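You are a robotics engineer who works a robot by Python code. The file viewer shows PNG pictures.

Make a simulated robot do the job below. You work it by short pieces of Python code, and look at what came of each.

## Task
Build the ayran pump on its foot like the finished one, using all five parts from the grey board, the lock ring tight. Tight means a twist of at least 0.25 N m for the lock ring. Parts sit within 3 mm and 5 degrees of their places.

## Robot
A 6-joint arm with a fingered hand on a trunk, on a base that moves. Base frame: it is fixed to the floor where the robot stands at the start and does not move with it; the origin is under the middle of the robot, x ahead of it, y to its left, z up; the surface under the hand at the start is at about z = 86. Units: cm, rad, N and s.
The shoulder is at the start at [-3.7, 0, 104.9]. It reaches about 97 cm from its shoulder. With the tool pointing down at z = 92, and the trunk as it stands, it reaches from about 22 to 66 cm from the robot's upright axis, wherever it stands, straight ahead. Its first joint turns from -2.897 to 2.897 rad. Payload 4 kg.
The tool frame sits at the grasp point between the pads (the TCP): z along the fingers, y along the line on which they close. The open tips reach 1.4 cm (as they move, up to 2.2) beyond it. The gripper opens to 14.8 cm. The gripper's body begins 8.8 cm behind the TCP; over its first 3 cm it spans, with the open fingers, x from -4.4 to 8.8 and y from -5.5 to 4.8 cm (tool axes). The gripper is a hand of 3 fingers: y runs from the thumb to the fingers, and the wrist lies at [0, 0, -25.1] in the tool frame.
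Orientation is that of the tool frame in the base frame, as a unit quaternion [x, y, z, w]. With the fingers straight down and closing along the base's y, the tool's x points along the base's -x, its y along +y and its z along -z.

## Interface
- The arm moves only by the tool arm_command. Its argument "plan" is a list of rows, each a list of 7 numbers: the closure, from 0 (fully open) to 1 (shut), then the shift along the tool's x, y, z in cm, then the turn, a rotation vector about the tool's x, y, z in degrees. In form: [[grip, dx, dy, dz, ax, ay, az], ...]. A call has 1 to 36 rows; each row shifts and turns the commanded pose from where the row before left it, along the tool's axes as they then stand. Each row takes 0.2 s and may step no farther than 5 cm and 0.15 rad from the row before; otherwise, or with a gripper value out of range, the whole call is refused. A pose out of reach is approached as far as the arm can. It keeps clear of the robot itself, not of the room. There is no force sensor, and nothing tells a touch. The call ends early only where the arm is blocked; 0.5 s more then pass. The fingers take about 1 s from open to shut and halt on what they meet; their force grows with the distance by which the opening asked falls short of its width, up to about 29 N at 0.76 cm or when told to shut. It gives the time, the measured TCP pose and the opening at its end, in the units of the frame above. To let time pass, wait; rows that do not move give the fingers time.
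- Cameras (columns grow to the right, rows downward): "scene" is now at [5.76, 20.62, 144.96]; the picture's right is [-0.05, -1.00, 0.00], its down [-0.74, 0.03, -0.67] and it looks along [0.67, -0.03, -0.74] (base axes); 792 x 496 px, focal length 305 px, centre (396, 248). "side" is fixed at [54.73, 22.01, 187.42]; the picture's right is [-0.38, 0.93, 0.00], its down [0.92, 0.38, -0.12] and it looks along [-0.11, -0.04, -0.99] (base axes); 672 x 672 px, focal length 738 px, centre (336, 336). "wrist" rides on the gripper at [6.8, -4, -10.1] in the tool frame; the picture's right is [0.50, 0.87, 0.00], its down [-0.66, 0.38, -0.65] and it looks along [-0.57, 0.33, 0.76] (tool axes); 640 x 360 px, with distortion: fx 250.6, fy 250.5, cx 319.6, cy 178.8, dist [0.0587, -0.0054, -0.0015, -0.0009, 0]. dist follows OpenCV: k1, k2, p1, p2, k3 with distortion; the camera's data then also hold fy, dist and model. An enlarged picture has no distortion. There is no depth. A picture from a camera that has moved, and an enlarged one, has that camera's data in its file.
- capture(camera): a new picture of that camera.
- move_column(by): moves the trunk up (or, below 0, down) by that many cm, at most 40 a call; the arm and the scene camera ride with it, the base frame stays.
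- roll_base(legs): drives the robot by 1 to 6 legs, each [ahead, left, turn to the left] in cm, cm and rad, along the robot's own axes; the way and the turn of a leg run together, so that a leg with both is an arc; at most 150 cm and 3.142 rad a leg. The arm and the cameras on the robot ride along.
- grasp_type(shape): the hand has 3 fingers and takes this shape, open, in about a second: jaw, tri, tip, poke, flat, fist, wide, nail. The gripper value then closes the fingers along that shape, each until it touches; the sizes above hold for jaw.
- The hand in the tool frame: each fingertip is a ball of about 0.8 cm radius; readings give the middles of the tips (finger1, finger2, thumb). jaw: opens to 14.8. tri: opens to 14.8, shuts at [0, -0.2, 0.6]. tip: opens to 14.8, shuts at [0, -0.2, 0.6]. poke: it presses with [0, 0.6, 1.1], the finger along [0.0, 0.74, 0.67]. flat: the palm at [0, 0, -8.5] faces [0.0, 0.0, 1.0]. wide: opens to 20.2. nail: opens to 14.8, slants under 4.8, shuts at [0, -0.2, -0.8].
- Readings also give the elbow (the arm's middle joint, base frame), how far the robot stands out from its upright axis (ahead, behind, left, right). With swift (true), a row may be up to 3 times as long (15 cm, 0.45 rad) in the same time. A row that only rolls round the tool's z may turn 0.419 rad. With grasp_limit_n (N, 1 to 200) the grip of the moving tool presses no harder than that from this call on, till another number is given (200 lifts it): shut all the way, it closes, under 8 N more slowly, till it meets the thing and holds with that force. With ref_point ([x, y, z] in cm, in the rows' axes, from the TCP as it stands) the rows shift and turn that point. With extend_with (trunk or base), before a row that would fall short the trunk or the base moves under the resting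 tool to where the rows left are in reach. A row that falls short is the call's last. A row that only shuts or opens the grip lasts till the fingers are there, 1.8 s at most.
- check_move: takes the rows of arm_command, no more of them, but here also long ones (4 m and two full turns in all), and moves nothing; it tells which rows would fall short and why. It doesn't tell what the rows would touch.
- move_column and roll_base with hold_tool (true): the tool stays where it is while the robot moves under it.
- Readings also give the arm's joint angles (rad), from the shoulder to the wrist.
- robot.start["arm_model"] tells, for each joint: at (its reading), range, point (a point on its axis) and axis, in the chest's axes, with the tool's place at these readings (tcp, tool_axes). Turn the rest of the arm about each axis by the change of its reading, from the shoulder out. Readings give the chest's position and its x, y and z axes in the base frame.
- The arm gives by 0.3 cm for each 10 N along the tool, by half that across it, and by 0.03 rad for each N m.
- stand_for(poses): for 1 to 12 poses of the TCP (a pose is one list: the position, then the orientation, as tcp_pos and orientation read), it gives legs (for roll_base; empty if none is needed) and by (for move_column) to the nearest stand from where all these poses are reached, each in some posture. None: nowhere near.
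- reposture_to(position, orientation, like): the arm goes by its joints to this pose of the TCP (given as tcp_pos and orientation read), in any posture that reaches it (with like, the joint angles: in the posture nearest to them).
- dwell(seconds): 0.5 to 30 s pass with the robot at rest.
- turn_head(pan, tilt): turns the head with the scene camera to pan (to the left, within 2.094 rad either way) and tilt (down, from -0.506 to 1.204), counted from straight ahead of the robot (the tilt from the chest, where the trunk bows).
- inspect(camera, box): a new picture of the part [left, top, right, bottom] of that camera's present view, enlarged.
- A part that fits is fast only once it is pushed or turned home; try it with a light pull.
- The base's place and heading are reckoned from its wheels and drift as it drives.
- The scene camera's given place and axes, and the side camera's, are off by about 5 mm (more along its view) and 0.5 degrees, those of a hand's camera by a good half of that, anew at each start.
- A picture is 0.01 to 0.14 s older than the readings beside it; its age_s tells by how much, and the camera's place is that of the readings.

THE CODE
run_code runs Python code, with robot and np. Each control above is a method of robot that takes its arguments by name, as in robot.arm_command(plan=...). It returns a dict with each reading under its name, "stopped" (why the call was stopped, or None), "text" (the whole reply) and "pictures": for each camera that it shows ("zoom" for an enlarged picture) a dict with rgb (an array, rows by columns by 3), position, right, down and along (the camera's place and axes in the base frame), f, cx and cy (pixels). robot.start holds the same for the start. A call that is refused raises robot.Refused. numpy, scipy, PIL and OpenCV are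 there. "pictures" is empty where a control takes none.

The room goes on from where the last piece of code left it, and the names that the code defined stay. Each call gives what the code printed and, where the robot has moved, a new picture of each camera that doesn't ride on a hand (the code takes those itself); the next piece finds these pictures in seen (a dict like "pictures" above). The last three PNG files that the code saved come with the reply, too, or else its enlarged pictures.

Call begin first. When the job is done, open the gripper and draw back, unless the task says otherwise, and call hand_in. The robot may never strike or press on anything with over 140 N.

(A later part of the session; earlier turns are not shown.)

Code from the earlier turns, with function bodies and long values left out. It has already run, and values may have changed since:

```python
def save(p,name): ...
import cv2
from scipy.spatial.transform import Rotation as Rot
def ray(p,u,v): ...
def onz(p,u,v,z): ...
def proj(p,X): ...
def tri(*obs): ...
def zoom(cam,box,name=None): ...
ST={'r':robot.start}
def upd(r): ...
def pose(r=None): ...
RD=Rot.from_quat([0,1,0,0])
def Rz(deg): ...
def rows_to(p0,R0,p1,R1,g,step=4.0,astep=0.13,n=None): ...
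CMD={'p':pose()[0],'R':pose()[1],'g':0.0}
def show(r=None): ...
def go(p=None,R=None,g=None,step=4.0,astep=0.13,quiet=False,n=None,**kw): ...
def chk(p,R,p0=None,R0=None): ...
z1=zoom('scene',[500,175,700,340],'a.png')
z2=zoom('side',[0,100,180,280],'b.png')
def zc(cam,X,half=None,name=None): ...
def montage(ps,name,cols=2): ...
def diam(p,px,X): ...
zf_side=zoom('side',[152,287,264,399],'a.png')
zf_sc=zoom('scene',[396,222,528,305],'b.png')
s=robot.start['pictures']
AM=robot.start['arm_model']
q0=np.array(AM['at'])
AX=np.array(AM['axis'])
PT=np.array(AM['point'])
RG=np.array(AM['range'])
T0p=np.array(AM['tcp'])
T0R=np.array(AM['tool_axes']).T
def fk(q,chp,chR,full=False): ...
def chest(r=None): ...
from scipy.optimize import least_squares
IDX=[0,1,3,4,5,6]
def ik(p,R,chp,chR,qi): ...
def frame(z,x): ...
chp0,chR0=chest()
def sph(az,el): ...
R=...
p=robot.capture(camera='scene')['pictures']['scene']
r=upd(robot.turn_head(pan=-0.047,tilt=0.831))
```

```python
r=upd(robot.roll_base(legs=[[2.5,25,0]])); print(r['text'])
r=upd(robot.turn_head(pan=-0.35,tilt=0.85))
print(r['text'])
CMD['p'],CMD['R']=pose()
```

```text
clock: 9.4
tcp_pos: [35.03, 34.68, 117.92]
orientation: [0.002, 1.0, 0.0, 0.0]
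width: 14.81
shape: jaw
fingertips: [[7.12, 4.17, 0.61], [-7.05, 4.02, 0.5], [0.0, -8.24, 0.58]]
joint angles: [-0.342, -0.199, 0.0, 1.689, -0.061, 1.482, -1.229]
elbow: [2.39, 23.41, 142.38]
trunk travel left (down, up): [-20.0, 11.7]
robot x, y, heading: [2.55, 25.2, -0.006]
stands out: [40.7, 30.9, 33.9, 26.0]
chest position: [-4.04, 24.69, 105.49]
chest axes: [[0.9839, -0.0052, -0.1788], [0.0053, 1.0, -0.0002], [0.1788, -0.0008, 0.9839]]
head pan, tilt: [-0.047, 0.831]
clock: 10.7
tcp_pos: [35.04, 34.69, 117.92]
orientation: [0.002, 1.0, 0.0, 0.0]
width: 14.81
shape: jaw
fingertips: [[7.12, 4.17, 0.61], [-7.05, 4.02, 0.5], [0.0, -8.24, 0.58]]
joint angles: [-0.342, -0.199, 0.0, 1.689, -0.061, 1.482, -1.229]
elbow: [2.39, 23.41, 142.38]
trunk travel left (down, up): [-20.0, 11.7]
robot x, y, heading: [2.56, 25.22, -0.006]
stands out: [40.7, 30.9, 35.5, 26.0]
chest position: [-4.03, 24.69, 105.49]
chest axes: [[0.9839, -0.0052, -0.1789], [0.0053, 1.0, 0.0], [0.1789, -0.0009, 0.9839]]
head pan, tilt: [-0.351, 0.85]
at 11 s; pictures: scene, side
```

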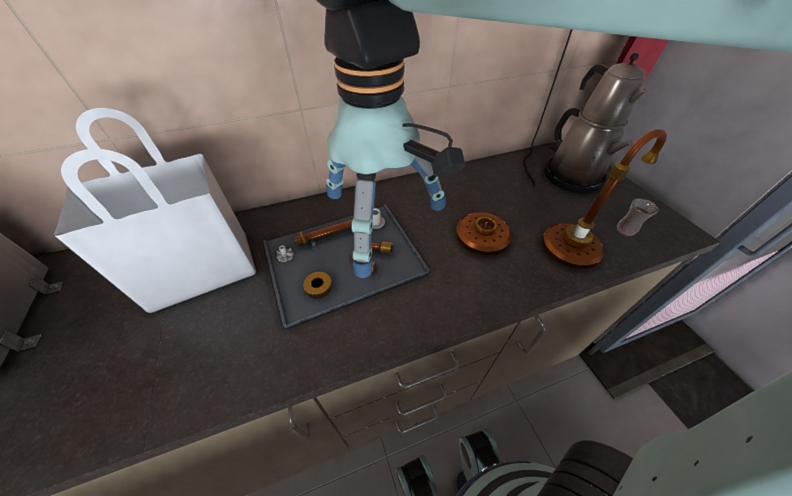

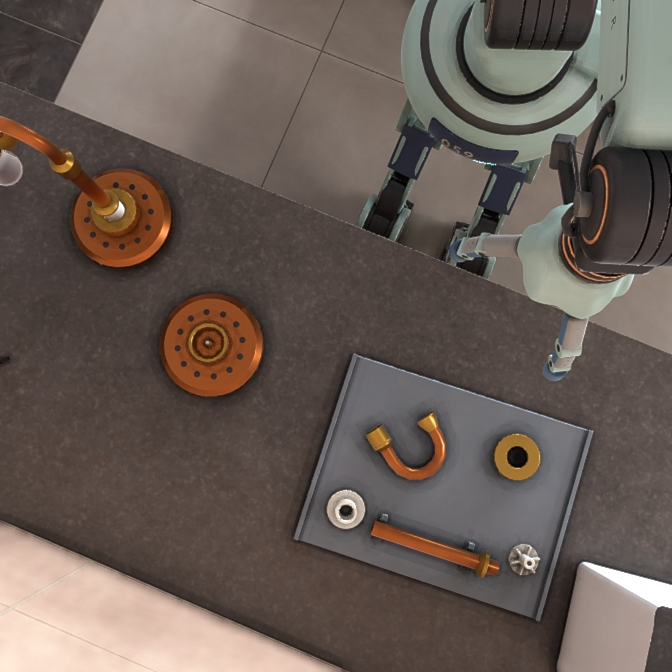

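```python
def grip(g,lim=None,n=1,quiet=False):
    kw={} if lim is None else {'grasp_limit_n':lim}
    r=upd(robot.arm_command(plan=[[g,0,0,0,0,0,0]]*n,**kw)); CMD['g']=g
    if not quiet: print('g',g,'w',r['width'],r['fingertips'],r['stopped'])
    return r
def wr(name=None,box=None):
    if box is None: p=robot.capture(camera='wrist')['pictures']['wrist']
    else: p=zoom('wrist',box)
    if name: save(p,name)
    return p
FT={};ims=[]
for sh in ['jaw','tri','tip']:
    upd(robot.grasp_type(shape=sh)); print(sh); FT[sh]=[]
    for g in [0.2,0.4,0.5,0.6,0.7,0.8,0.9,1.0]:
        r=grip(g); FT[sh].append((g,r['width'],r['fingertips']))
        if g in(0.8,): 
            ims.append(wr()); ims.append(zoom('scene',[290,120,490,300]))
    grip(0)
montage(ims,'a.png')
show()
```

```text
jaw
g 0.2 w 11.7 [[5.65, 3.16, 0.67], [-5.59, 3.14, 0.7], [-0.08, -6.64, 0.63]] None
g 0.4 w 8.84 [[4.5, 2.69, 0.56], [-4.45, 2.62, 0.57], [-0.04, -5.23, 0.64]] None
g 0.5 w 7.38 [[3.93, 2.15, 0.66], [-3.9, 2.2, 0.57], [0.0, -4.47, 0.66]] None
g 0.6 w 5.98 [[3.16, 1.97, 0.48], [-3.2, 1.9, 0.52], [-0.02, -3.71, 0.63]] None
g 0.7 w 4.23 [[2.46, 1.34, 0.57], [-2.37, 1.43, 0.66], [0.08, -2.82, 0.5]] None
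g 0.8 w 2.81 [[1.64, 0.91, 0.36], [-1.47, 0.87, 0.42], [-0.02, -2.02, 0.44]] None
g 0.9 w 1.49 [[0.86, 0.49, 0.32], [-0.9, 0.48, 0.28], [0.01, -1.01, 0.45]] None
g 1.0 w 0.03 [[0.53, 0.32, 0.57], [-0.56, 0.34, 0.58], [0.02, -0.56, 0.65]] None
g 0 w 14.78 [[7.1, 4.17, 0.61], [-7.16, 4.08, 0.64], [-0.05, -8.28, 0.55]] None
tri
g 0.2 w 11.64 [[5.77, 3.34, 0.71], [-5.67, 3.18, 0.63], [0.01, -6.68, 0.55]] None
g 0.4 w 8.77 [[4.54, 2.54, 0.61], [-4.49, 2.57, 0.63], [0.05, -5.23, 0.64]] None
g 0.5 w 7.17 [[4.0, 2.22, 0.57], [-3.83, 2.18, 0.67], [0.03, -4.47, 0.55]] None
g 0.6 w 5.81 [[3.22, 1.73, 0.57], [-3.23, 1.79, 0.58], [-0.03, -3.74, 0.63]] None
g 0.7 w 4.34 [[2.54, 1.48, 0.53], [-2.5, 1.45, 0.59], [-0.04, -2.92, 0.61]] None
g 0.8 w 2.87 [[1.85, 1.02, 0.44], [-1.59, 0.98, 0.51], [-0.02, -2.07, 0.48]] None
g 0.9 w 1.48 [[1.01, 0.59, 0.37], [-1.01, 0.52, 0.45], [0.01, -1.31, 0.49]] None
g 1.0 w 0.0 [[0.56, 0.37, 0.57], [-0.52, 0.27, 0.56], [-0.03, -0.61, 0.63]] None
g 0 w 14.7 [[7.13, 4.16, 0.59], [-7.1, 4.15, 0.6], [-0.01, -8.17, 0.6]] None
tip
g 0.2 w 11.44 [[5.79, 3.28, 0.61], [-5.78, 3.32, 0.61], [-0.07, -6.66, 0.51]] None
g 0.4 w 8.76 [[4.47, 2.6, 0.61], [-4.49, 2.54, 0.58], [0.07, -5.23, 0.6]] None
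g 0.5 w 7.4 [[3.87, 2.24, 0.58], [-3.88, 2.16, 0.49], [-0.04, -4.49, 0.55]] None
g 0.6 w 5.64 [[3.06, 1.79, 0.62], [-3.08, 1.75, 0.63], [-0.07, -3.62, 0.57]] None
g 0.7 w 4.37 [[2.5, 1.47, 0.55], [-2.49, 1.49, 0.6], [-0.01, -2.84, 0.6]] None
g 0.8 w 2.82 [[1.84, 1.0, 0.61], [-1.96, 1.06, 0.67], [-0.03, -2.37, 0.64]] None
g 0.9 w 1.42 [[1.15, 0.62, 0.53], [-1.07, 0.62, 0.48], [0.01, -1.38, 0.55]] None
g 1.0 w 0.0 [[0.47, 0.39, 0.58], [-0.48, 0.36, 0.6], [-0.04, -0.59, 0.54]] None
g 0 w 14.76 [[7.09, 4.16, 0.67], [-7.12, 4.13, 0.62], [0.01, -8.19, 0.57]] None
t 47.5 p [ 35.04  34.69 117.92] err [0. 0. 0.] Rerr(base,deg) [0. 0. 0.] w 14.76 stop None q [-0.342, -0.199, 0.0, 1.689, -0.061, 1.482, -1.229]
at 48 s; pictures: scene, side, a.png
```

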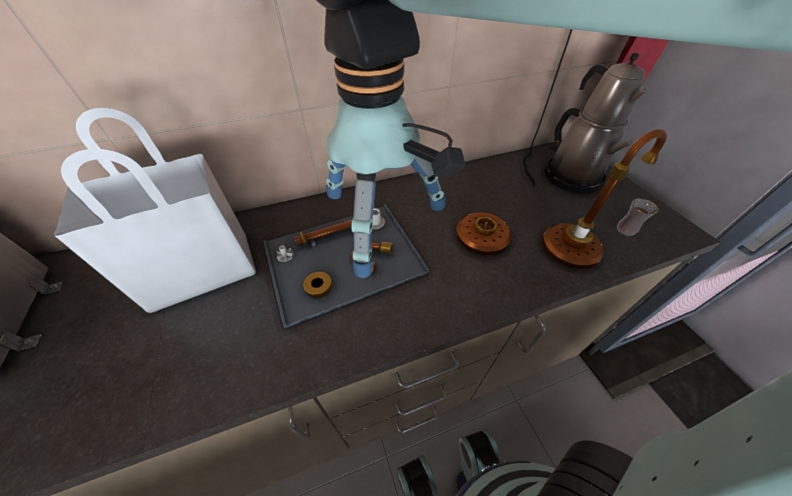

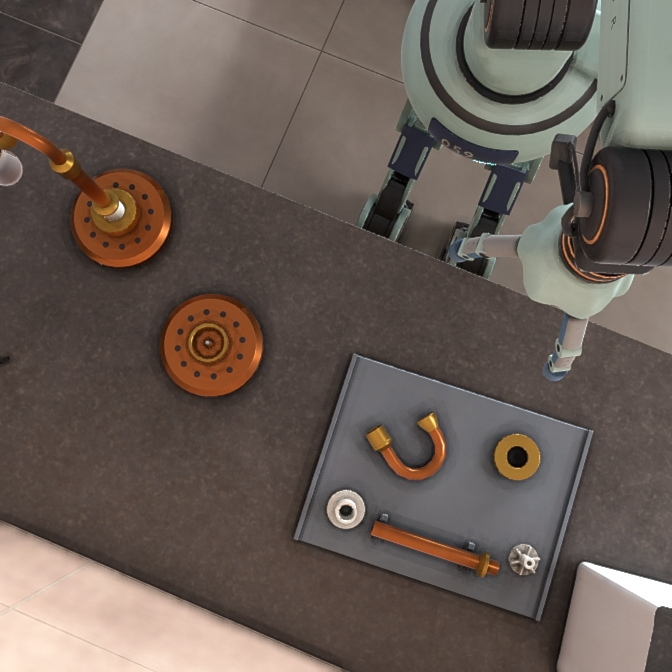

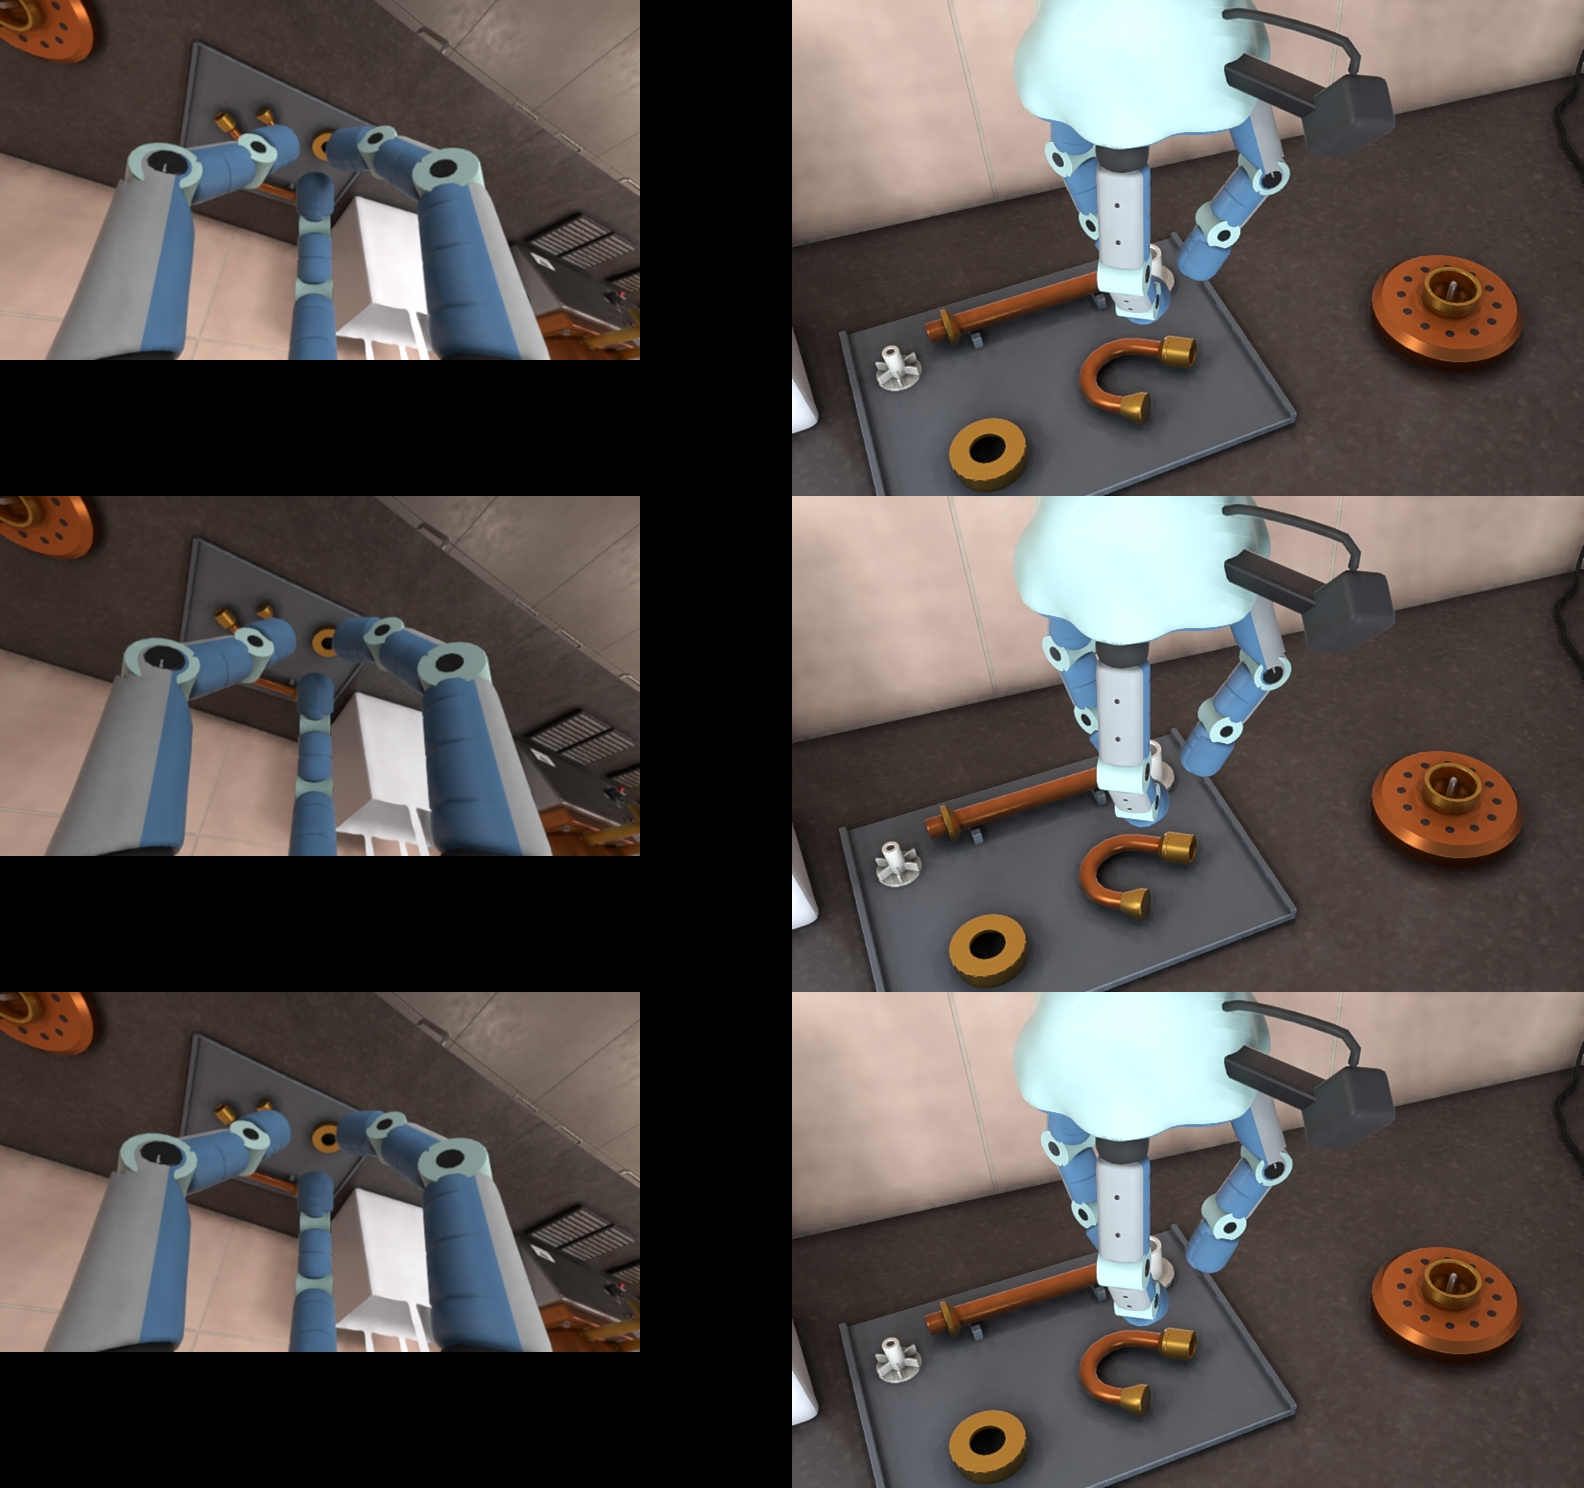

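```python
upd(robot.grasp_type(shape='jaw')); CMD['g']=0
FOOT=np.array([51.4,2.6])
go([45,20,110],RD,g=0.0)
go([FOOT[0],FOOT[1],102],RD)
r=upd(robot.dwell(seconds=1.0)); show()
r=upd(robot.dwell(seconds=1.0)); show()
w=wr('a.png')
wz=wr('b.png',[200,20,440,155])
print({k:v for k,v in wz.items() if k!='rgb'},wz['rgb'].shape)
```

```text
t 49.9 p [ 45.07  19.85 110.07] err [ 0.07 -0.15  0.07] Rerr(base,deg) [ 0.23  0.23 -0.34] w 14.72 stop None q [0.117, 0.047, 0.0, 1.607, 0.024, 1.311, -1.693]
t 51.5 p [ 51.26   2.53 102.07] err [-0.14 -0.07  0.07] Rerr(base,deg) [ 0.23  0.23 -0.34] w 14.72 stop None q [0.429, 0.391, 0.0, 1.34, 0.08, 1.25, -2.021]
t 52.5 p [ 51.41   2.52 102.18] err [ 0.01 -0.08  0.18] Rerr(base,deg) [ 0.    0.   -0.23] w 14.72 stop None q [0.429, 0.389, 0.0, 1.342, 0.079, 1.246, -2.019]
t 53.5 p [ 51.41   2.52 102.17] err [ 0.01 -0.08  0.17] Rerr(base,deg) [ 0.    0.   -0.23] w 14.72 stop None q [0.429, 0.389, 0.0, 1.342, 0.079, 1.246, -2.019]
{'position': array([ 44.56,  -1.53, 112.17]), 'right': array([-0.494,  0.87 ,  0.   ]), 'down': array([0.658, 0.374, 0.653]), 'along': array([ 0.568,  0.323, -0.757]), 'f': 677.3, 'cx': 318.5, 'cy': 420.3, 'age_s': 0.053} (358, 640, 3)
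at 53 s; pictures: scene, side, a.png, b.png
```

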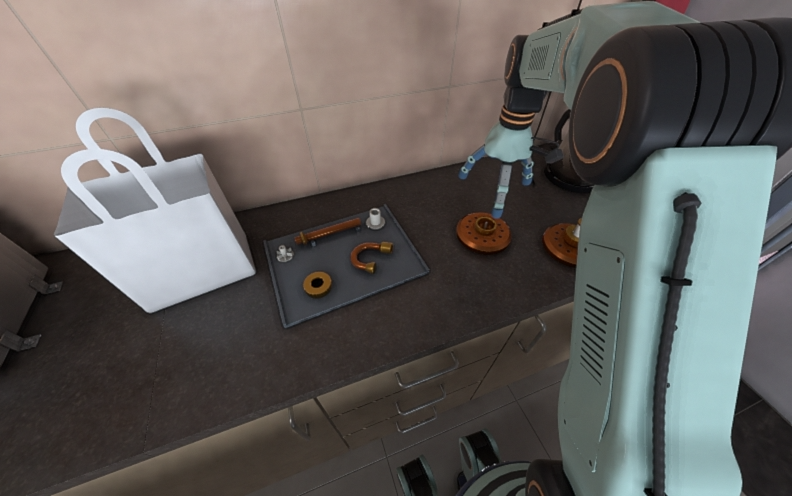

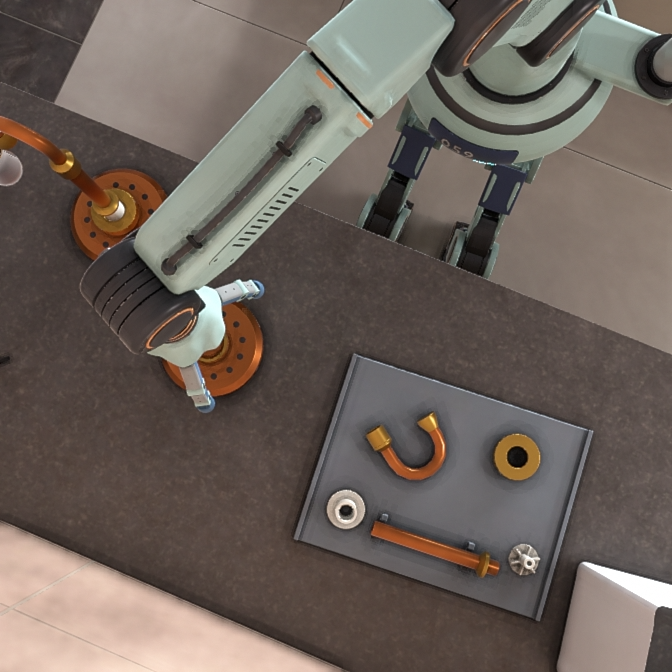

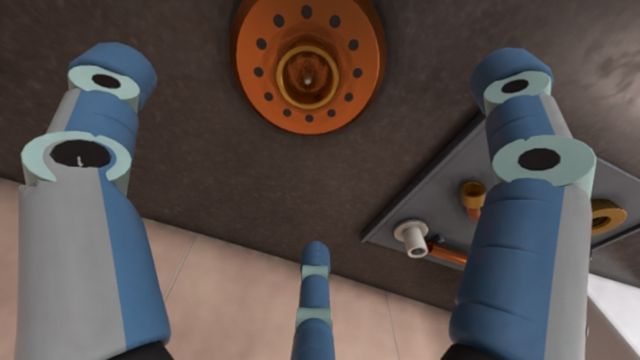

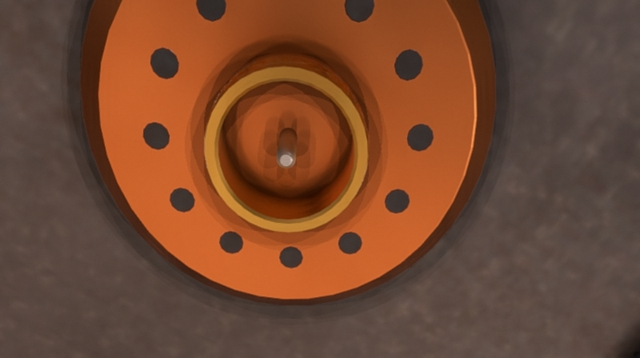

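```python
from scipy import ndimage as ndi
def holes(p,amin=25):
    im=np.asarray(p['rgb']).astype(float)
    rb=cv2.GaussianBlur(im[...,0]-im[...,2],(0,0),0.8)
    v=im.max(2)
    m=(rb<28)&(v<110)
    lab,n=ndi.label(m);out=[]
    for i,sl in enumerate(ndi.find_objects(lab),1):
        a=(lab[sl]==i).sum()
        if a<amin or a>4000: continue
        if sl[0].start<3 or sl[1].start<3 or sl[0].stop>m.shape[0]-3 or sl[1].stop>m.shape[1]-3: continue
        y0,y1,x0,x1=max(sl[0].start-6,0),sl[0].stop+6,max(sl[1].start-6,0),sl[1].stop+6
        mm=lab[y0:y1,x0:x1]==i; sub=rb[y0:y1,x0:x1]
        ring=ndi.binary_dilation(mm,iterations=5)&~ndi.binary_dilation(mm,iterations=3)
        if np.percentile(sub[ring],3)<40: continue
        hi=np.median(sub[ring]);lo=np.median(sub[mm])
        wgt=np.clip((hi-sub)/(hi-lo),0,1); wgt=np.clip((wgt-0.25)*2,0,1)*ndi.binary_dilation(mm,iterations=3)
        yy,xx=np.mgrid[:sub.shape[0],:sub.shape[1]]
        cx=(wgt*xx).sum()/wgt.sum();cy=(wgt*yy).sum()/wgt.sum()
        C=np.cov(np.stack([xx.ravel(),yy.ravel()]),aweights=wgt.ravel()+1e-12)
        fill=wgt.sum()/(4*np.pi*np.sqrt(np.linalg.det(C)))
        if fill<0.96: continue
        out.append((cx+x0,cy+y0,wgt.sum()))
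    return np.array(out).reshape(-1,3)
h=holes(zf_side); P=np.array([onz(zf_side,u,v,89.3) for u,v,_ in h]); c=P.mean(0); print(len(h),c,np.linalg.norm(P-c,axis=1),np.degrees(np.arctan2(*(P-c)[:,1::-1].T))%30)
def wbox(X,half):
    p,R=pose(); pc=R.inv().apply(np.array(X)-p)-np.array([6.8,-4,-10.1])
    rt=np.array([.5,.866,0]);dn=np.array([-.655,.378,-.654]);al=np.array([-.567,.327,.756])
    u=319.6+250.6*(pc@rt)/(pc@al);v=178.8+250.5*(pc@dn)/(pc@al)
    hv=half*360/640
    u=np.clip(u,half,640-half);v=np.clip(v,hv,360-hv)
    return [u-half,v-hv,u+half,v+hv]
def settle(t=1.0):
    return upd(robot.dwell(seconds=t))
VIEWS=[];ims=[]
for yaw,z,dx,dy in [(0,99,0,0),(0,95,0,0),(40,96,0,0),(-50,96,0,0),(-100,96,0,0),(-150,96,0,0),(-200,96,0,0),(-200,100,0,0)]:
    go([FOOT[0]+dx,FOOT[1]+dy,z],Rz(yaw)*RD,quiet=True); settle(); show()
    p=wr(box=wbox([*FOOT,89.3],150)); h=holes(p); print(len(h))
    VIEWS.append((p,h,pose())); ims.append(p)
montage(ims,'a.png')
```

```text
12 [51.351  2.435 89.3  ] [4.356 4.357 4.357 4.357 4.358 4.357 4.358 4.358 4.357 4.356 4.357 4.356] [29.788 29.785 29.791 29.788 29.813 29.783 29.78  29.8   29.784 29.807
 29.787 29.802]
t 55.0 p [51.53  2.45 99.22] err [ 0.13 -0.15  0.22] Rerr(base,deg) [ 0.    0.   -0.23] w 14.72 stop None q [0.426, 0.415, 0.0, 1.386, 0.08, 1.178, -2.021]
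12
t 56.7 p [51.45  2.47 95.35] err [ 0.05 -0.13  0.35] Rerr(base,deg) [ 0.    0.   -0.23] w 14.72 stop None q [0.421, 0.452, 0.0, 1.443, 0.082, 1.082, -2.023]
11
t 59.2 p [51.49  2.52 96.14] err [ 0.09 -0.08  0.14] Rerr(base,deg) [ 0.    0.   -0.12] w 14.72 stop None q [0.419, 0.442, 0.0, 1.435, 0.082, 1.105, -2.721]
10
t 63.2 p [51.54  2.53 96.02] err [ 0.14 -0.07  0.02] Rerr(base,deg) [-0.15 -0.06  0.1 ] w 14.72 stop None q [0.419, 0.44, 0.0, 1.438, 0.079, 1.098, -1.154]
12
t 65.9 p [51.53  2.57 96.05] err [ 0.13 -0.03  0.05] Rerr(base,deg) [0.   0.   0.02] w 14.72 stop None q [0.421, 0.442, 0.0, 1.436, 0.084, 1.101, -0.286]
12
t 68.6 p [51.49  2.74 96.14] err [0.09 0.14 0.14] Rerr(base,deg) [ 0.03 -0.11  0.27] w 14.72 stop None q [0.421, 0.442, 0.0, 1.433, 0.084, 1.105, 0.586]
12
t 71.5 p [51.44  2.56 96.07] err [ 0.04 -0.04  0.07] Rerr(base,deg) [0.13 0.09 0.08] w 14.72 stop None q [0.421, 0.445, 0.0, 1.429, 0.084, 1.107, 1.461]
12
t 73.1 p [51.5   2.57 99.95] err [ 0.1  -0.03 -0.05] Rerr(base,deg) [0.13 0.09 0.08] w 14.72 stop None q [0.426, 0.412, 0.0, 1.37, 0.082, 1.197, 1.464]
12
at 73 s; pictures: scene, side, a.png
```

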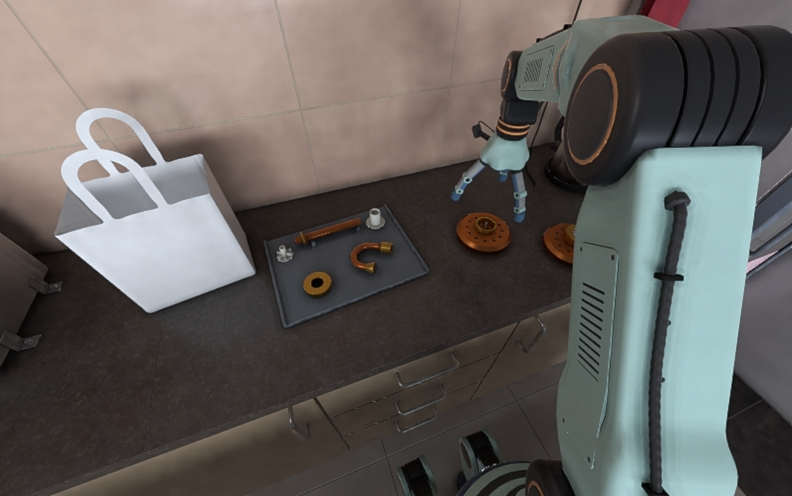

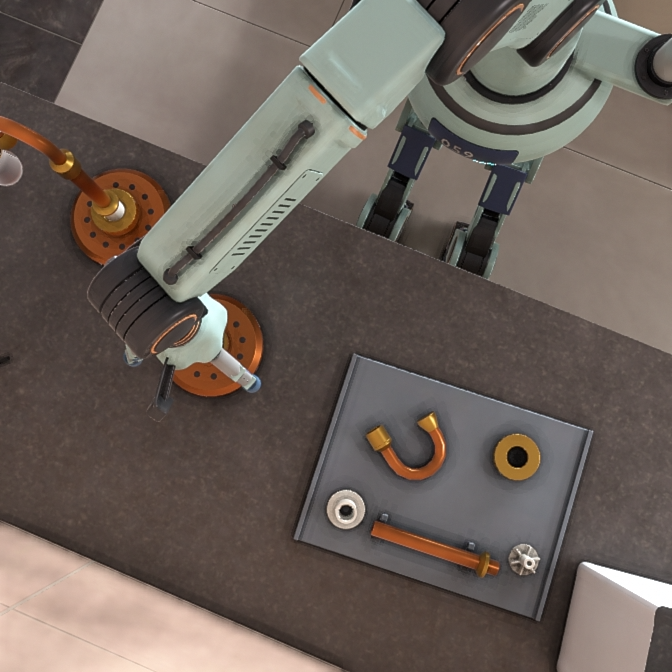

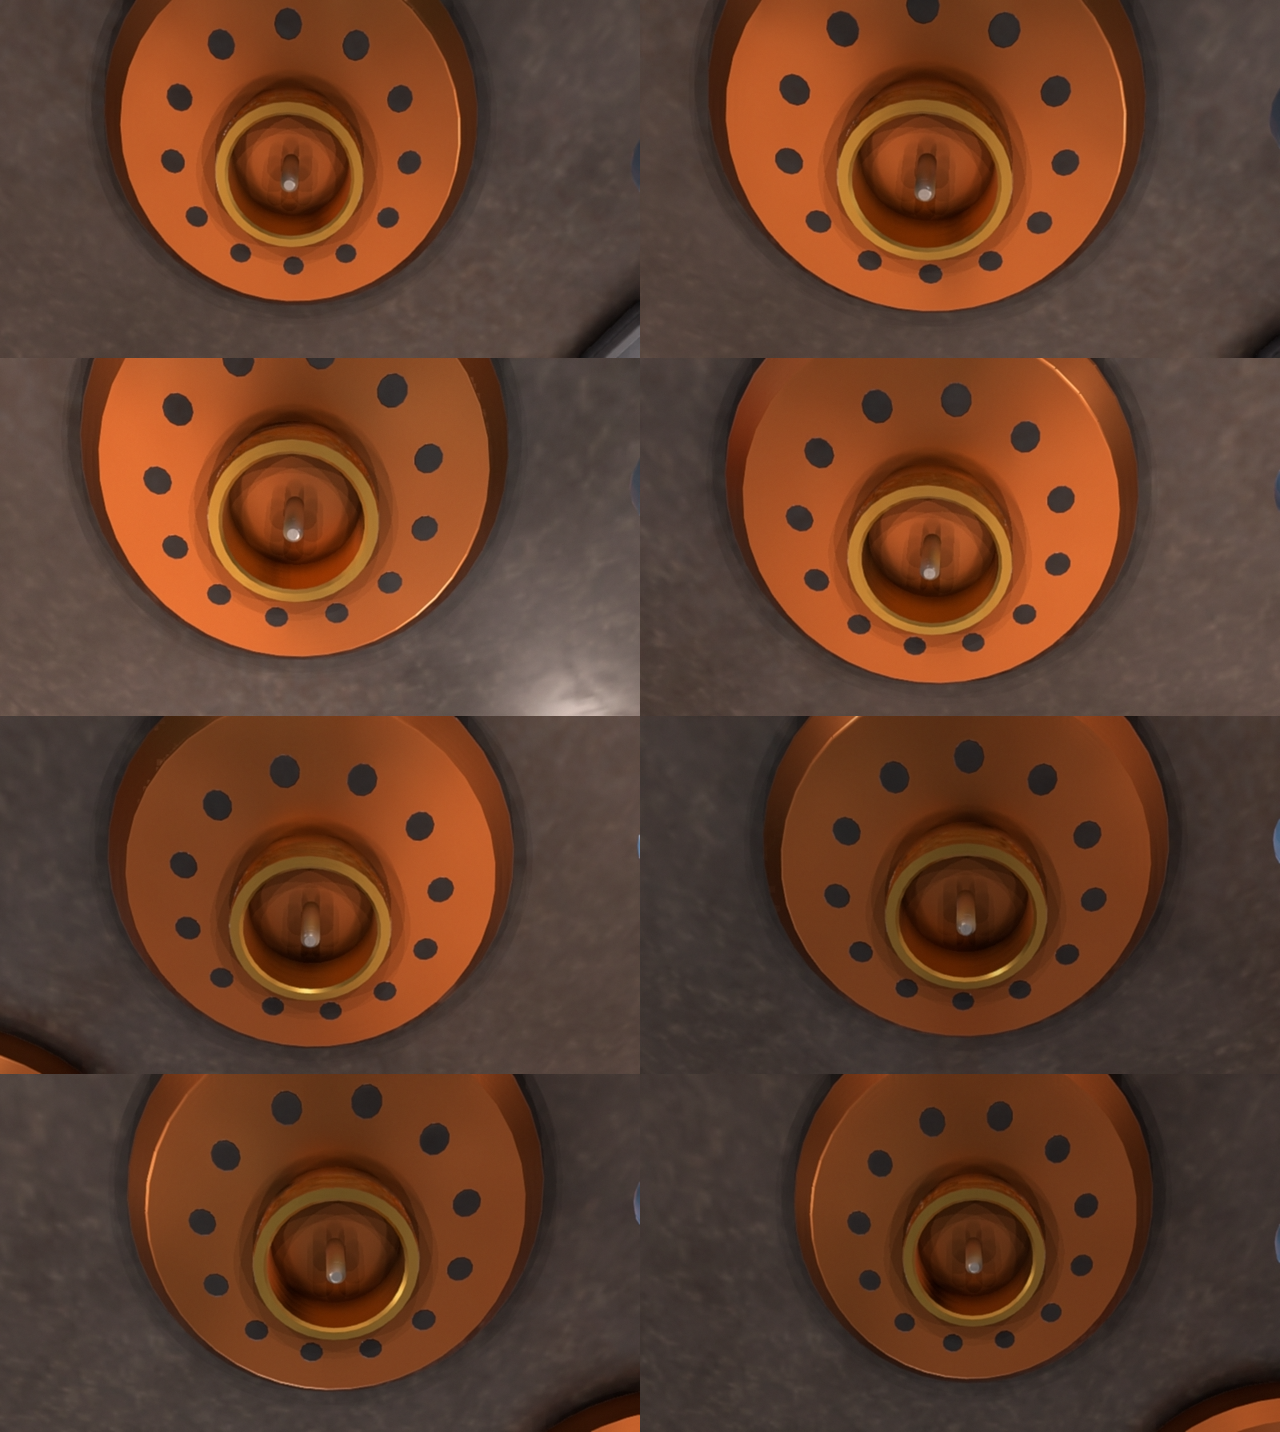

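```python
def camR(p):
    M=np.stack([p['right'],p['down'],p['along']],1); U,S,Vt=np.linalg.svd(M); return U@Vt
def corr(p,dt,dr):
    R=camR(p); q=dict(p); q['position']=np.array(p['position'])+R@dt; R2=R@Rot.from_rotvec(dr).as_matrix()
    q['right'],q['down'],q['along']=R2.T; return q
def hpts(c,rad,ph):
    a=np.radians(ph+30*np.arange(12)); return np.stack([c[0]+rad*np.cos(a),c[1]+rad*np.sin(a),np.full(12,c[2])],1)
def assign(p,h,z,ph=0):
    P=np.array([onz(p,u+.5,v+.5,z) for u,v,_ in h])[:,:2]
    A=np.c_[2*P,np.ones(len(P))];s=np.linalg.lstsq(A,(P**2).sum(1),rcond=None)[0]
    ang=np.degrees(np.arctan2(P[:,1]-s[1],P[:,0]-s[0]))
    return (np.round((ang-ph)/30).astype(int))%12
AS=[assign(p,h,89.0) for p,h,_ in VIEWS]
def res(x,fixr=None):
    o=[]
    for (p,h,_),a in zip(VIEWS,AS):
        q=corr(p,x[5:8],x[8:11]); o.append((proj(q,hpts(x[:3],x[3],x[4])[a])-h[:,:2]-.5).ravel())
    return np.concatenate(o+[x[5:8]/0.3*0.5,x[8:11]/0.006*0.5])
sol=least_squares(res,np.r_[51.4,2.6,89,4.36,0,np.zeros(6)]); x=sol.x
print(x[:8],np.degrees(x[8:]),np.sqrt(np.mean(sol.fun**2)))
WC=(x[5:8].copy(),x[8:11].copy()); FC=x[:3].copy(); HR=x[3]; PH=x[4]
def pnp(p,h,c,rad,ph):
    a=assign(p,h,c[2],ph)
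    f=lambda y:(proj(corr(p,y[:3],y[3:]),hpts(c,rad,ph)[a])-h[:,:2]-.5).ravel()
    s=least_squares(f,np.zeros(6)); return corr(p,s.x[:3],s.x[3:]),np.sqrt(np.mean(s.fun**2))
for p,h,(tp,tR) in VIEWS:
    q=corr(p,*WC); q2,e=pnp(q,h,FC,HR,PH)
    D=camR(q2)@camR(q).T
    tcp2=q2['position']+D@(tp-q['position'])
    print(round(e,2),'tcp dev',tcp2-tp,'rot',np.degrees(Rot.from_matrix(D).as_rotvec()),'cam in tool',tR.inv().apply(p['position']-tp))
```

```text
[51.517  1.864 89.363  4.359 -0.476  0.435  0.163 -0.019] [-0.362 -0.379 -0.342] 1.0644728418459075
0.06 tcp dev [ 0.119 -0.076  0.095] rot [0.332 0.535 0.098] cam in tool [  6.945  -3.858 -10.05 ]
0.1 tcp dev [ 0.055 -0.038  0.016] rot [0.257 0.636 0.081] cam in tool [  6.824  -3.917 -10.   ]
0.07 tcp dev [ 0.053 -0.054  0.116] rot [-0.158  0.626  0.142] cam in tool [  6.76   -3.786 -10.04 ]
0.09 tcp dev [ 0.025 -0.063 -0.035] rot [0.552 0.249 0.097] cam in tool [  6.999  -4.069 -10.215]
0.1 tcp dev [-0.035 -0.045  0.07 ] rot [ 0.54  -0.237  0.078] cam in tool [  6.861  -4.172 -10.13 ]
0.07 tcp dev [-0.018  0.041 -0.027] rot [-0.055 -0.613  0.009] cam in tool [  6.685  -3.897 -10.219]
0.08 tcp dev [-0.116  0.055  0.061] rot [-0.492 -0.451  0.165] cam in tool [  6.922  -4.097 -10.119]
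0.05 tcp dev [-0.106  0.09  -0.112] rot [-0.486 -0.451  0.18 ] cam in tool [  6.9    -4.068 -10.219]
at 73 s; pictures: none, as the robot has not moved
```

```python
PN=[pnp(corr(p,*WC),h,FC,HR,PH)[0] for p,h,_ in VIEWS]
Rc0=Rot.from_matrix(np.linalg.svd(np.stack([[.5,.866,0],[-.655,.378,-.654],[-.567,.327,.756]],1))[0]@np.linalg.svd(np.stack([[.5,.866,0],[-.655,.378,-.654],[-.567,.327,.756]],1))[2])
def res2(x,use):
    o=[]
    W=Rot.from_rotvec(x[9:12])
    for q,(p,h,(tp,tR)) in zip(PN,VIEWS):
        cpos=W.apply(q['position']-FC)+FC+x[6:9]; cR=W*Rot.from_matrix(camR(q))
        Rm=Rc0*Rot.from_rotvec(x[3:6]); tm=np.array([6.8,-4,-10.1])+x[:3]
        if use=='cam':
            tR=Rot.from_matrix(camR(p))*Rc0.inv(); tp=p['position']-tR.apply([6.8,-4,-10.1])
        tR2=cR*Rm.inv(); tp2=cpos-tR2.apply(tm)
        o.append(np.r_[(tp2-tp)/0.07,np.degrees((tR2*tR.inv()).as_rotvec())/0.1])
    return np.concatenate(o+[x[:3]/0.3,x[3:6]/0.006,x[9:11]/0.005])
for use in ['cam','tcp']:
    s=least_squares(res2,np.zeros(12),args=(use,)); x=s.x
    print(use,'mount',np.array([6.8,-4,-10.1])+x[:3],np.degrees(x[3:6]),'foot',FC+x[6:9],np.degrees(x[9:]))
    print(s.fun[:48].reshape(8,6)*[.07,.07,.07,.1,.1,.1])
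```

```text
cam mount [  6.748  -3.665 -10.102] [-0.001  0.042 -0.027] foot [51.523  1.867 89.168] [ 0.023 -0.033 -0.07 ]
[[ 0.051 -0.031  0.074  0.079 -0.071 -0.008]
 [-0.011  0.008 -0.008  0.004  0.03  -0.025]
 [-0.026 -0.064  0.093  0.023 -0.023  0.035]
 [ 0.019  0.018 -0.057 -0.041  0.055 -0.01 ]
 [ 0.023  0.015  0.047  0.044  0.098 -0.029]
 [ 0.065  0.038 -0.052 -0.085 -0.012 -0.096]
 [-0.064 -0.009  0.038 -0.016 -0.036  0.059]
 [-0.057  0.025 -0.135 -0.011 -0.036  0.074]]
tcp mount [  6.801  -3.646 -10.102] [ 0.082  0.018 -0.056] foot [51.565  1.797 89.146] [-0.006 -0.027 -0.081]
[[-0.005  0.024 -0.007  0.05  -0.009 -0.041]
 [ 0.07   0.007 -0.124  0.002 -0.012 -0.056]
 [-0.034  0.086  0.016  0.052  0.001 -0.019]
 [-0.087  0.01   0.042 -0.078 -0.004  0.014]
 [-0.088  0.006  0.05   0.075  0.007  0.08 ]
 [-0.017 -0.166  0.039  0.016  0.157 -0.063]
 [ 0.091  0.011  0.028 -0.047 -0.072  0.039]
 [ 0.069  0.023 -0.045 -0.065 -0.074  0.046]]
at 73 s; pictures: none, as the robot has not moved
```

```python
FC=np.array([51.54,1.83,89.16]); PH=PH-0.07
MT=np.array([6.775,-3.655,-10.10]); MR=Rc0
def wfix(p):
    q=dict(p); tR=Rot.from_matrix(camR(p))*Rc0.inv()
    q['position']=np.array(p['position'])+tR.apply(MT-np.array([6.8,-4,-10.1])); return q
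def tool_of(q):
    tR=Rot.from_matrix(camR(q))*MR.inv(); return q['position']-tR.apply(MT),tR
def in_tool(p):
    q=dict(p); q['position']=MT.copy(); q['right'],q['down'],q['along']=MR.as_matrix().T; return q
PN=[pnp(wfix(p),h,FC,HR,PH)[0] for p,h,_ in VIEWS]
def circ(c,r,n=(0,0,1),a=None):
    n=np.array(n,float);n/=np.linalg.norm(n)
    e1=np.array([1.,0,0]) if abs(n[0])<0.9 else np.array([0,1.,0]); e1=e1-n*(e1@n);e1/=np.linalg.norm(e1);e2=np.cross(n,e1)
    a=np.radians(np.arange(0,360,4) if a is None else a)
    return np.array(c)+r*(np.outer(np.cos(a),e1)+np.outer(np.sin(a),e2))
def overlay(p,curves,scale=2,col=(0,255,0)):
    im=cv2.resize(np.asarray(p['rgb']).astype(np.uint8),None,fx=scale,fy=scale,interpolation=cv2.INTER_CUBIC)
    for C in curves:
        for u,v in proj(p,C):
            if abs(u)<5000 and abs(v)<5000: cv2.circle(im,(int(round((u*scale-.5)*8)),int(round((v*scale-.5)*8))),8,col,-1,cv2.LINE_AA,3)
    return im
def edges(p,C,win=5,thr=8):
    im=np.asarray(p['rgb']).astype(float); uv=proj(p,C); t=np.gradient(uv,axis=0); t/=np.linalg.norm(t,axis=1)[:,None]+1e-9
    nn=np.c_[t[:,1],-t[:,0]]; s=np.arange(-win,win+.01,.25); out=[]
    for i in range(len(uv)):
        pts=uv[i]+np.outer(s,nn[i])-.5
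        if pts.min()<1 or pts[:,0].max()>im.shape[1]-2 or pts[:,1].max()>im.shape[0]-2: continue
        pr=np.stack([np.mean([ndi.map_coordinates(im[...,k],[pts[:,1]+o*t[i,1],pts[:,0]+o*t[i,0]],order=1) for o in(-1,0,1)],0) for k in range(3)],1)
        g=np.linalg.norm(ndi.gaussian_filter1d(pr,2.5,axis=0,order=1),axis=1)*4
        j=np.argmax(g)
        if g[j]<thr or j in(0,len(s)-1): continue
        out.append((i,*(pts[j]+.5),*nn[i]))
    return np.array(out).reshape(-1,5)
def fitmodel(views,model,x0,wins=(6,3,2),prior=None,thr=8,verbose=True):
    # model(x,k,p)-> list of 3D curves for view k
    x=np.array(x0,float)
    for win in wins:
        E=[[edges(p,C,win,thr) for C in model(x,k,p)] for k,p in enumerate(views)]
        def f(y):
            o=[]
            for k,p in enumerate(views):
                for C,e in zip(model(y,k,p),E[k]):
                    if len(e): o.append(((proj(p,C)[e[:,0].astype(int)]-e[:,1:3])*e[:,3:5]).sum(1))
            if prior is not None: o.append(prior(y))
            return np.concatenate(o)
        s=least_squares(f,x,loss='cauchy',f_scale=0.6); x=s.x
    if verbose: print('fit',x,'n',len(s.fun),'med',np.median(abs(s.fun)).round(2),'inl',(abs(s.fun)<1).mean().round(2))
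    return x
pin=tri(*[(PN[k],u,v) for k,(u,v) in enumerate([(289,185),(924-640,193),(293,535-358),(929-640,573-358),(309,940-716),(965-640,928-716),(335,1276-1074),(973-640,1267-1074)])]); print(pin)
x=fitmodel(PN,lambda x,k,p:[circ([x[0],x[1],x[2]],x[3]),circ([x[0],x[1],x[2]],x[4])],[*FC[:2],91.3,2.5,2.1])
RIM=x
montage([overlay(PN[k],[circ(x[:3],x[3]),circ(x[:3],x[4]),circ([*FC[:2],FC[2]],x[4]),circ(pin[0],.25)]) for k in (1,4)],'a.png',1)
```

```text
(array([51.539,  1.842, 91.268]), [0.03, 0.04, 0.03, 0.03, 0.03, 0.02, 0.03, 0.03])
fit [51.545  1.83  90.884  2.533  2.113] n 1420 med 0.48 inl 0.97
at 73 s; pictures: a.png
```

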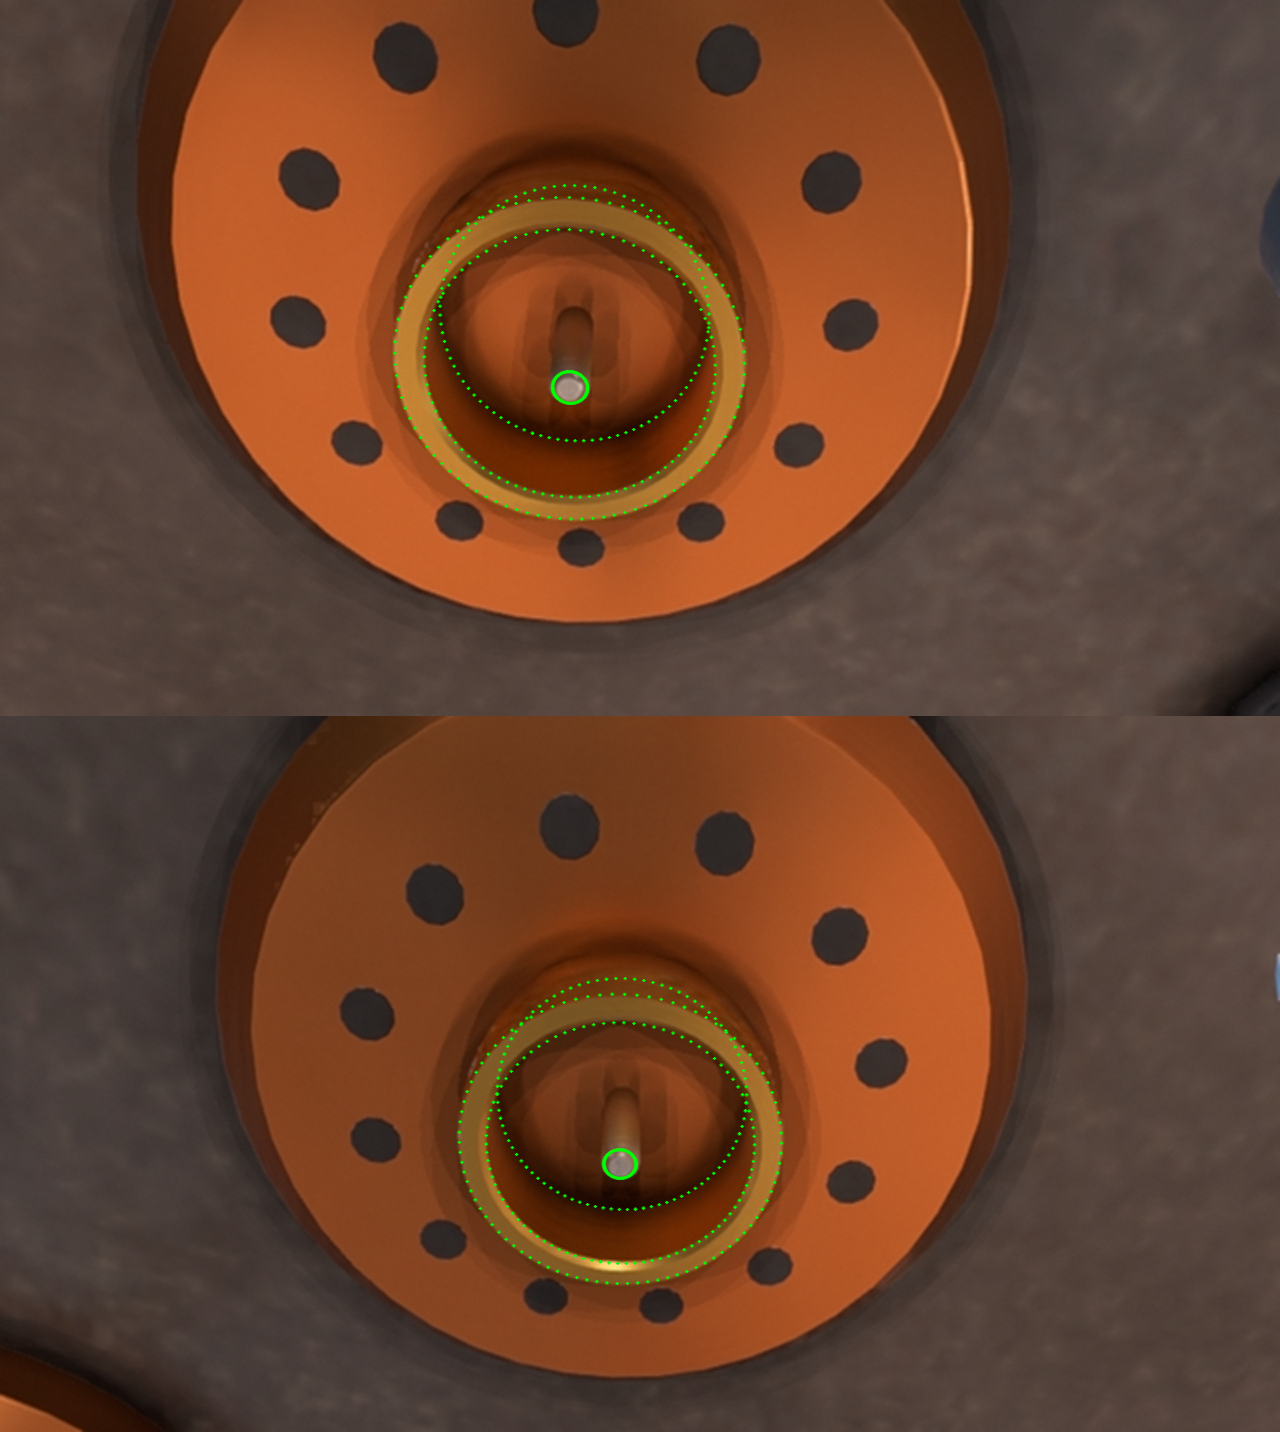

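```python
print('bag far top',tri((robot.start['pictures']['scene'],206,137),(seen['scene'],202,154)))
print('bag near top',tri((robot.start['pictures']['scene'],186,172),(seen['scene'],210,195)))
print('bag near base',tri((robot.start['pictures']['scene'],236,252),(seen['scene'],256,274)))
go([51.4,2.6,104],quiet=True)
go([55,25,104],RD,g=0.5,astep=0.14)
go([61.8,48,98],RD); settle()
IV=[]
IMP=np.array([61.9,51.0,89])
IV.append(wfix(wr(box=wbox(IMP,80))))
w=wr('b.png')
go([56,48,97],RD); settle(); IV.append(wfix(wr(box=wbox(IMP,80))))
go([60,45,96],Rz(40)*RD); settle(); IV.append(wfix(wr(box=wbox(IMP,80))))
go([61.9,50,97],Rz(0)*RD); settle(); IV.append(wfix(wr(box=wbox(IMP,80))))
montage(IV,'a.png')
```

```text
bag far top (array([ 72.623,  60.371, 111.142]), [0.11, 0.11])
bag near top (array([ 57.46 ,  58.26 , 111.765]), [0.04, 0.04])
bag near base (array([59.104, 58.758, 87.16 ]), [0.06, 0.06])
t 76.0 p [ 53.09  13.25 103.86] err [ -1.91 -11.75  -0.14] Rerr(base,deg) [-0.13  0.   83.84] w 7.36 stop None q [0.222, 0.325, 0.0, 1.377, 0.04, 1.262, 3.014]
t 77.2 p [ 43.6   16.85 101.34] err [-18.2  -31.15   3.34] Rerr(base,deg) [ 0.38 -0.88 84.32] w 7.38 stop None q [0.195, 0.08, 0.0, 1.827, 0.058, 1.054, 3.012]
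t 79.0 p [ 43.02  10.94 100.32] err [-12.98 -37.06   3.32] Rerr(base,deg) [ 0.5  -0.88 84.41] w 7.38 stop None q [0.337, 0.124, 0.0, 1.808, 0.089, 1.044, 2.857]
t 81.5 p [46.27 14.75 99.36] err [-13.73 -30.25   3.36] Rerr(base,deg) [ 0.21 -0.59 84.46] w 7.38 stop None q [0.225, 0.182, 0.0, 1.744, 0.059, 1.038, 2.279]
t 84.0 p [ 41.6   17.31 100.49] err [-20.3  -32.69   3.49] Rerr(base,deg) [ 0.5  -0.88 84.24] w 7.38 stop None q [0.195, 0.047, 0.0, 1.904, 0.058, 1.016, 3.012]
at 85 s; pictures: scene, side, b.png, a.png
```

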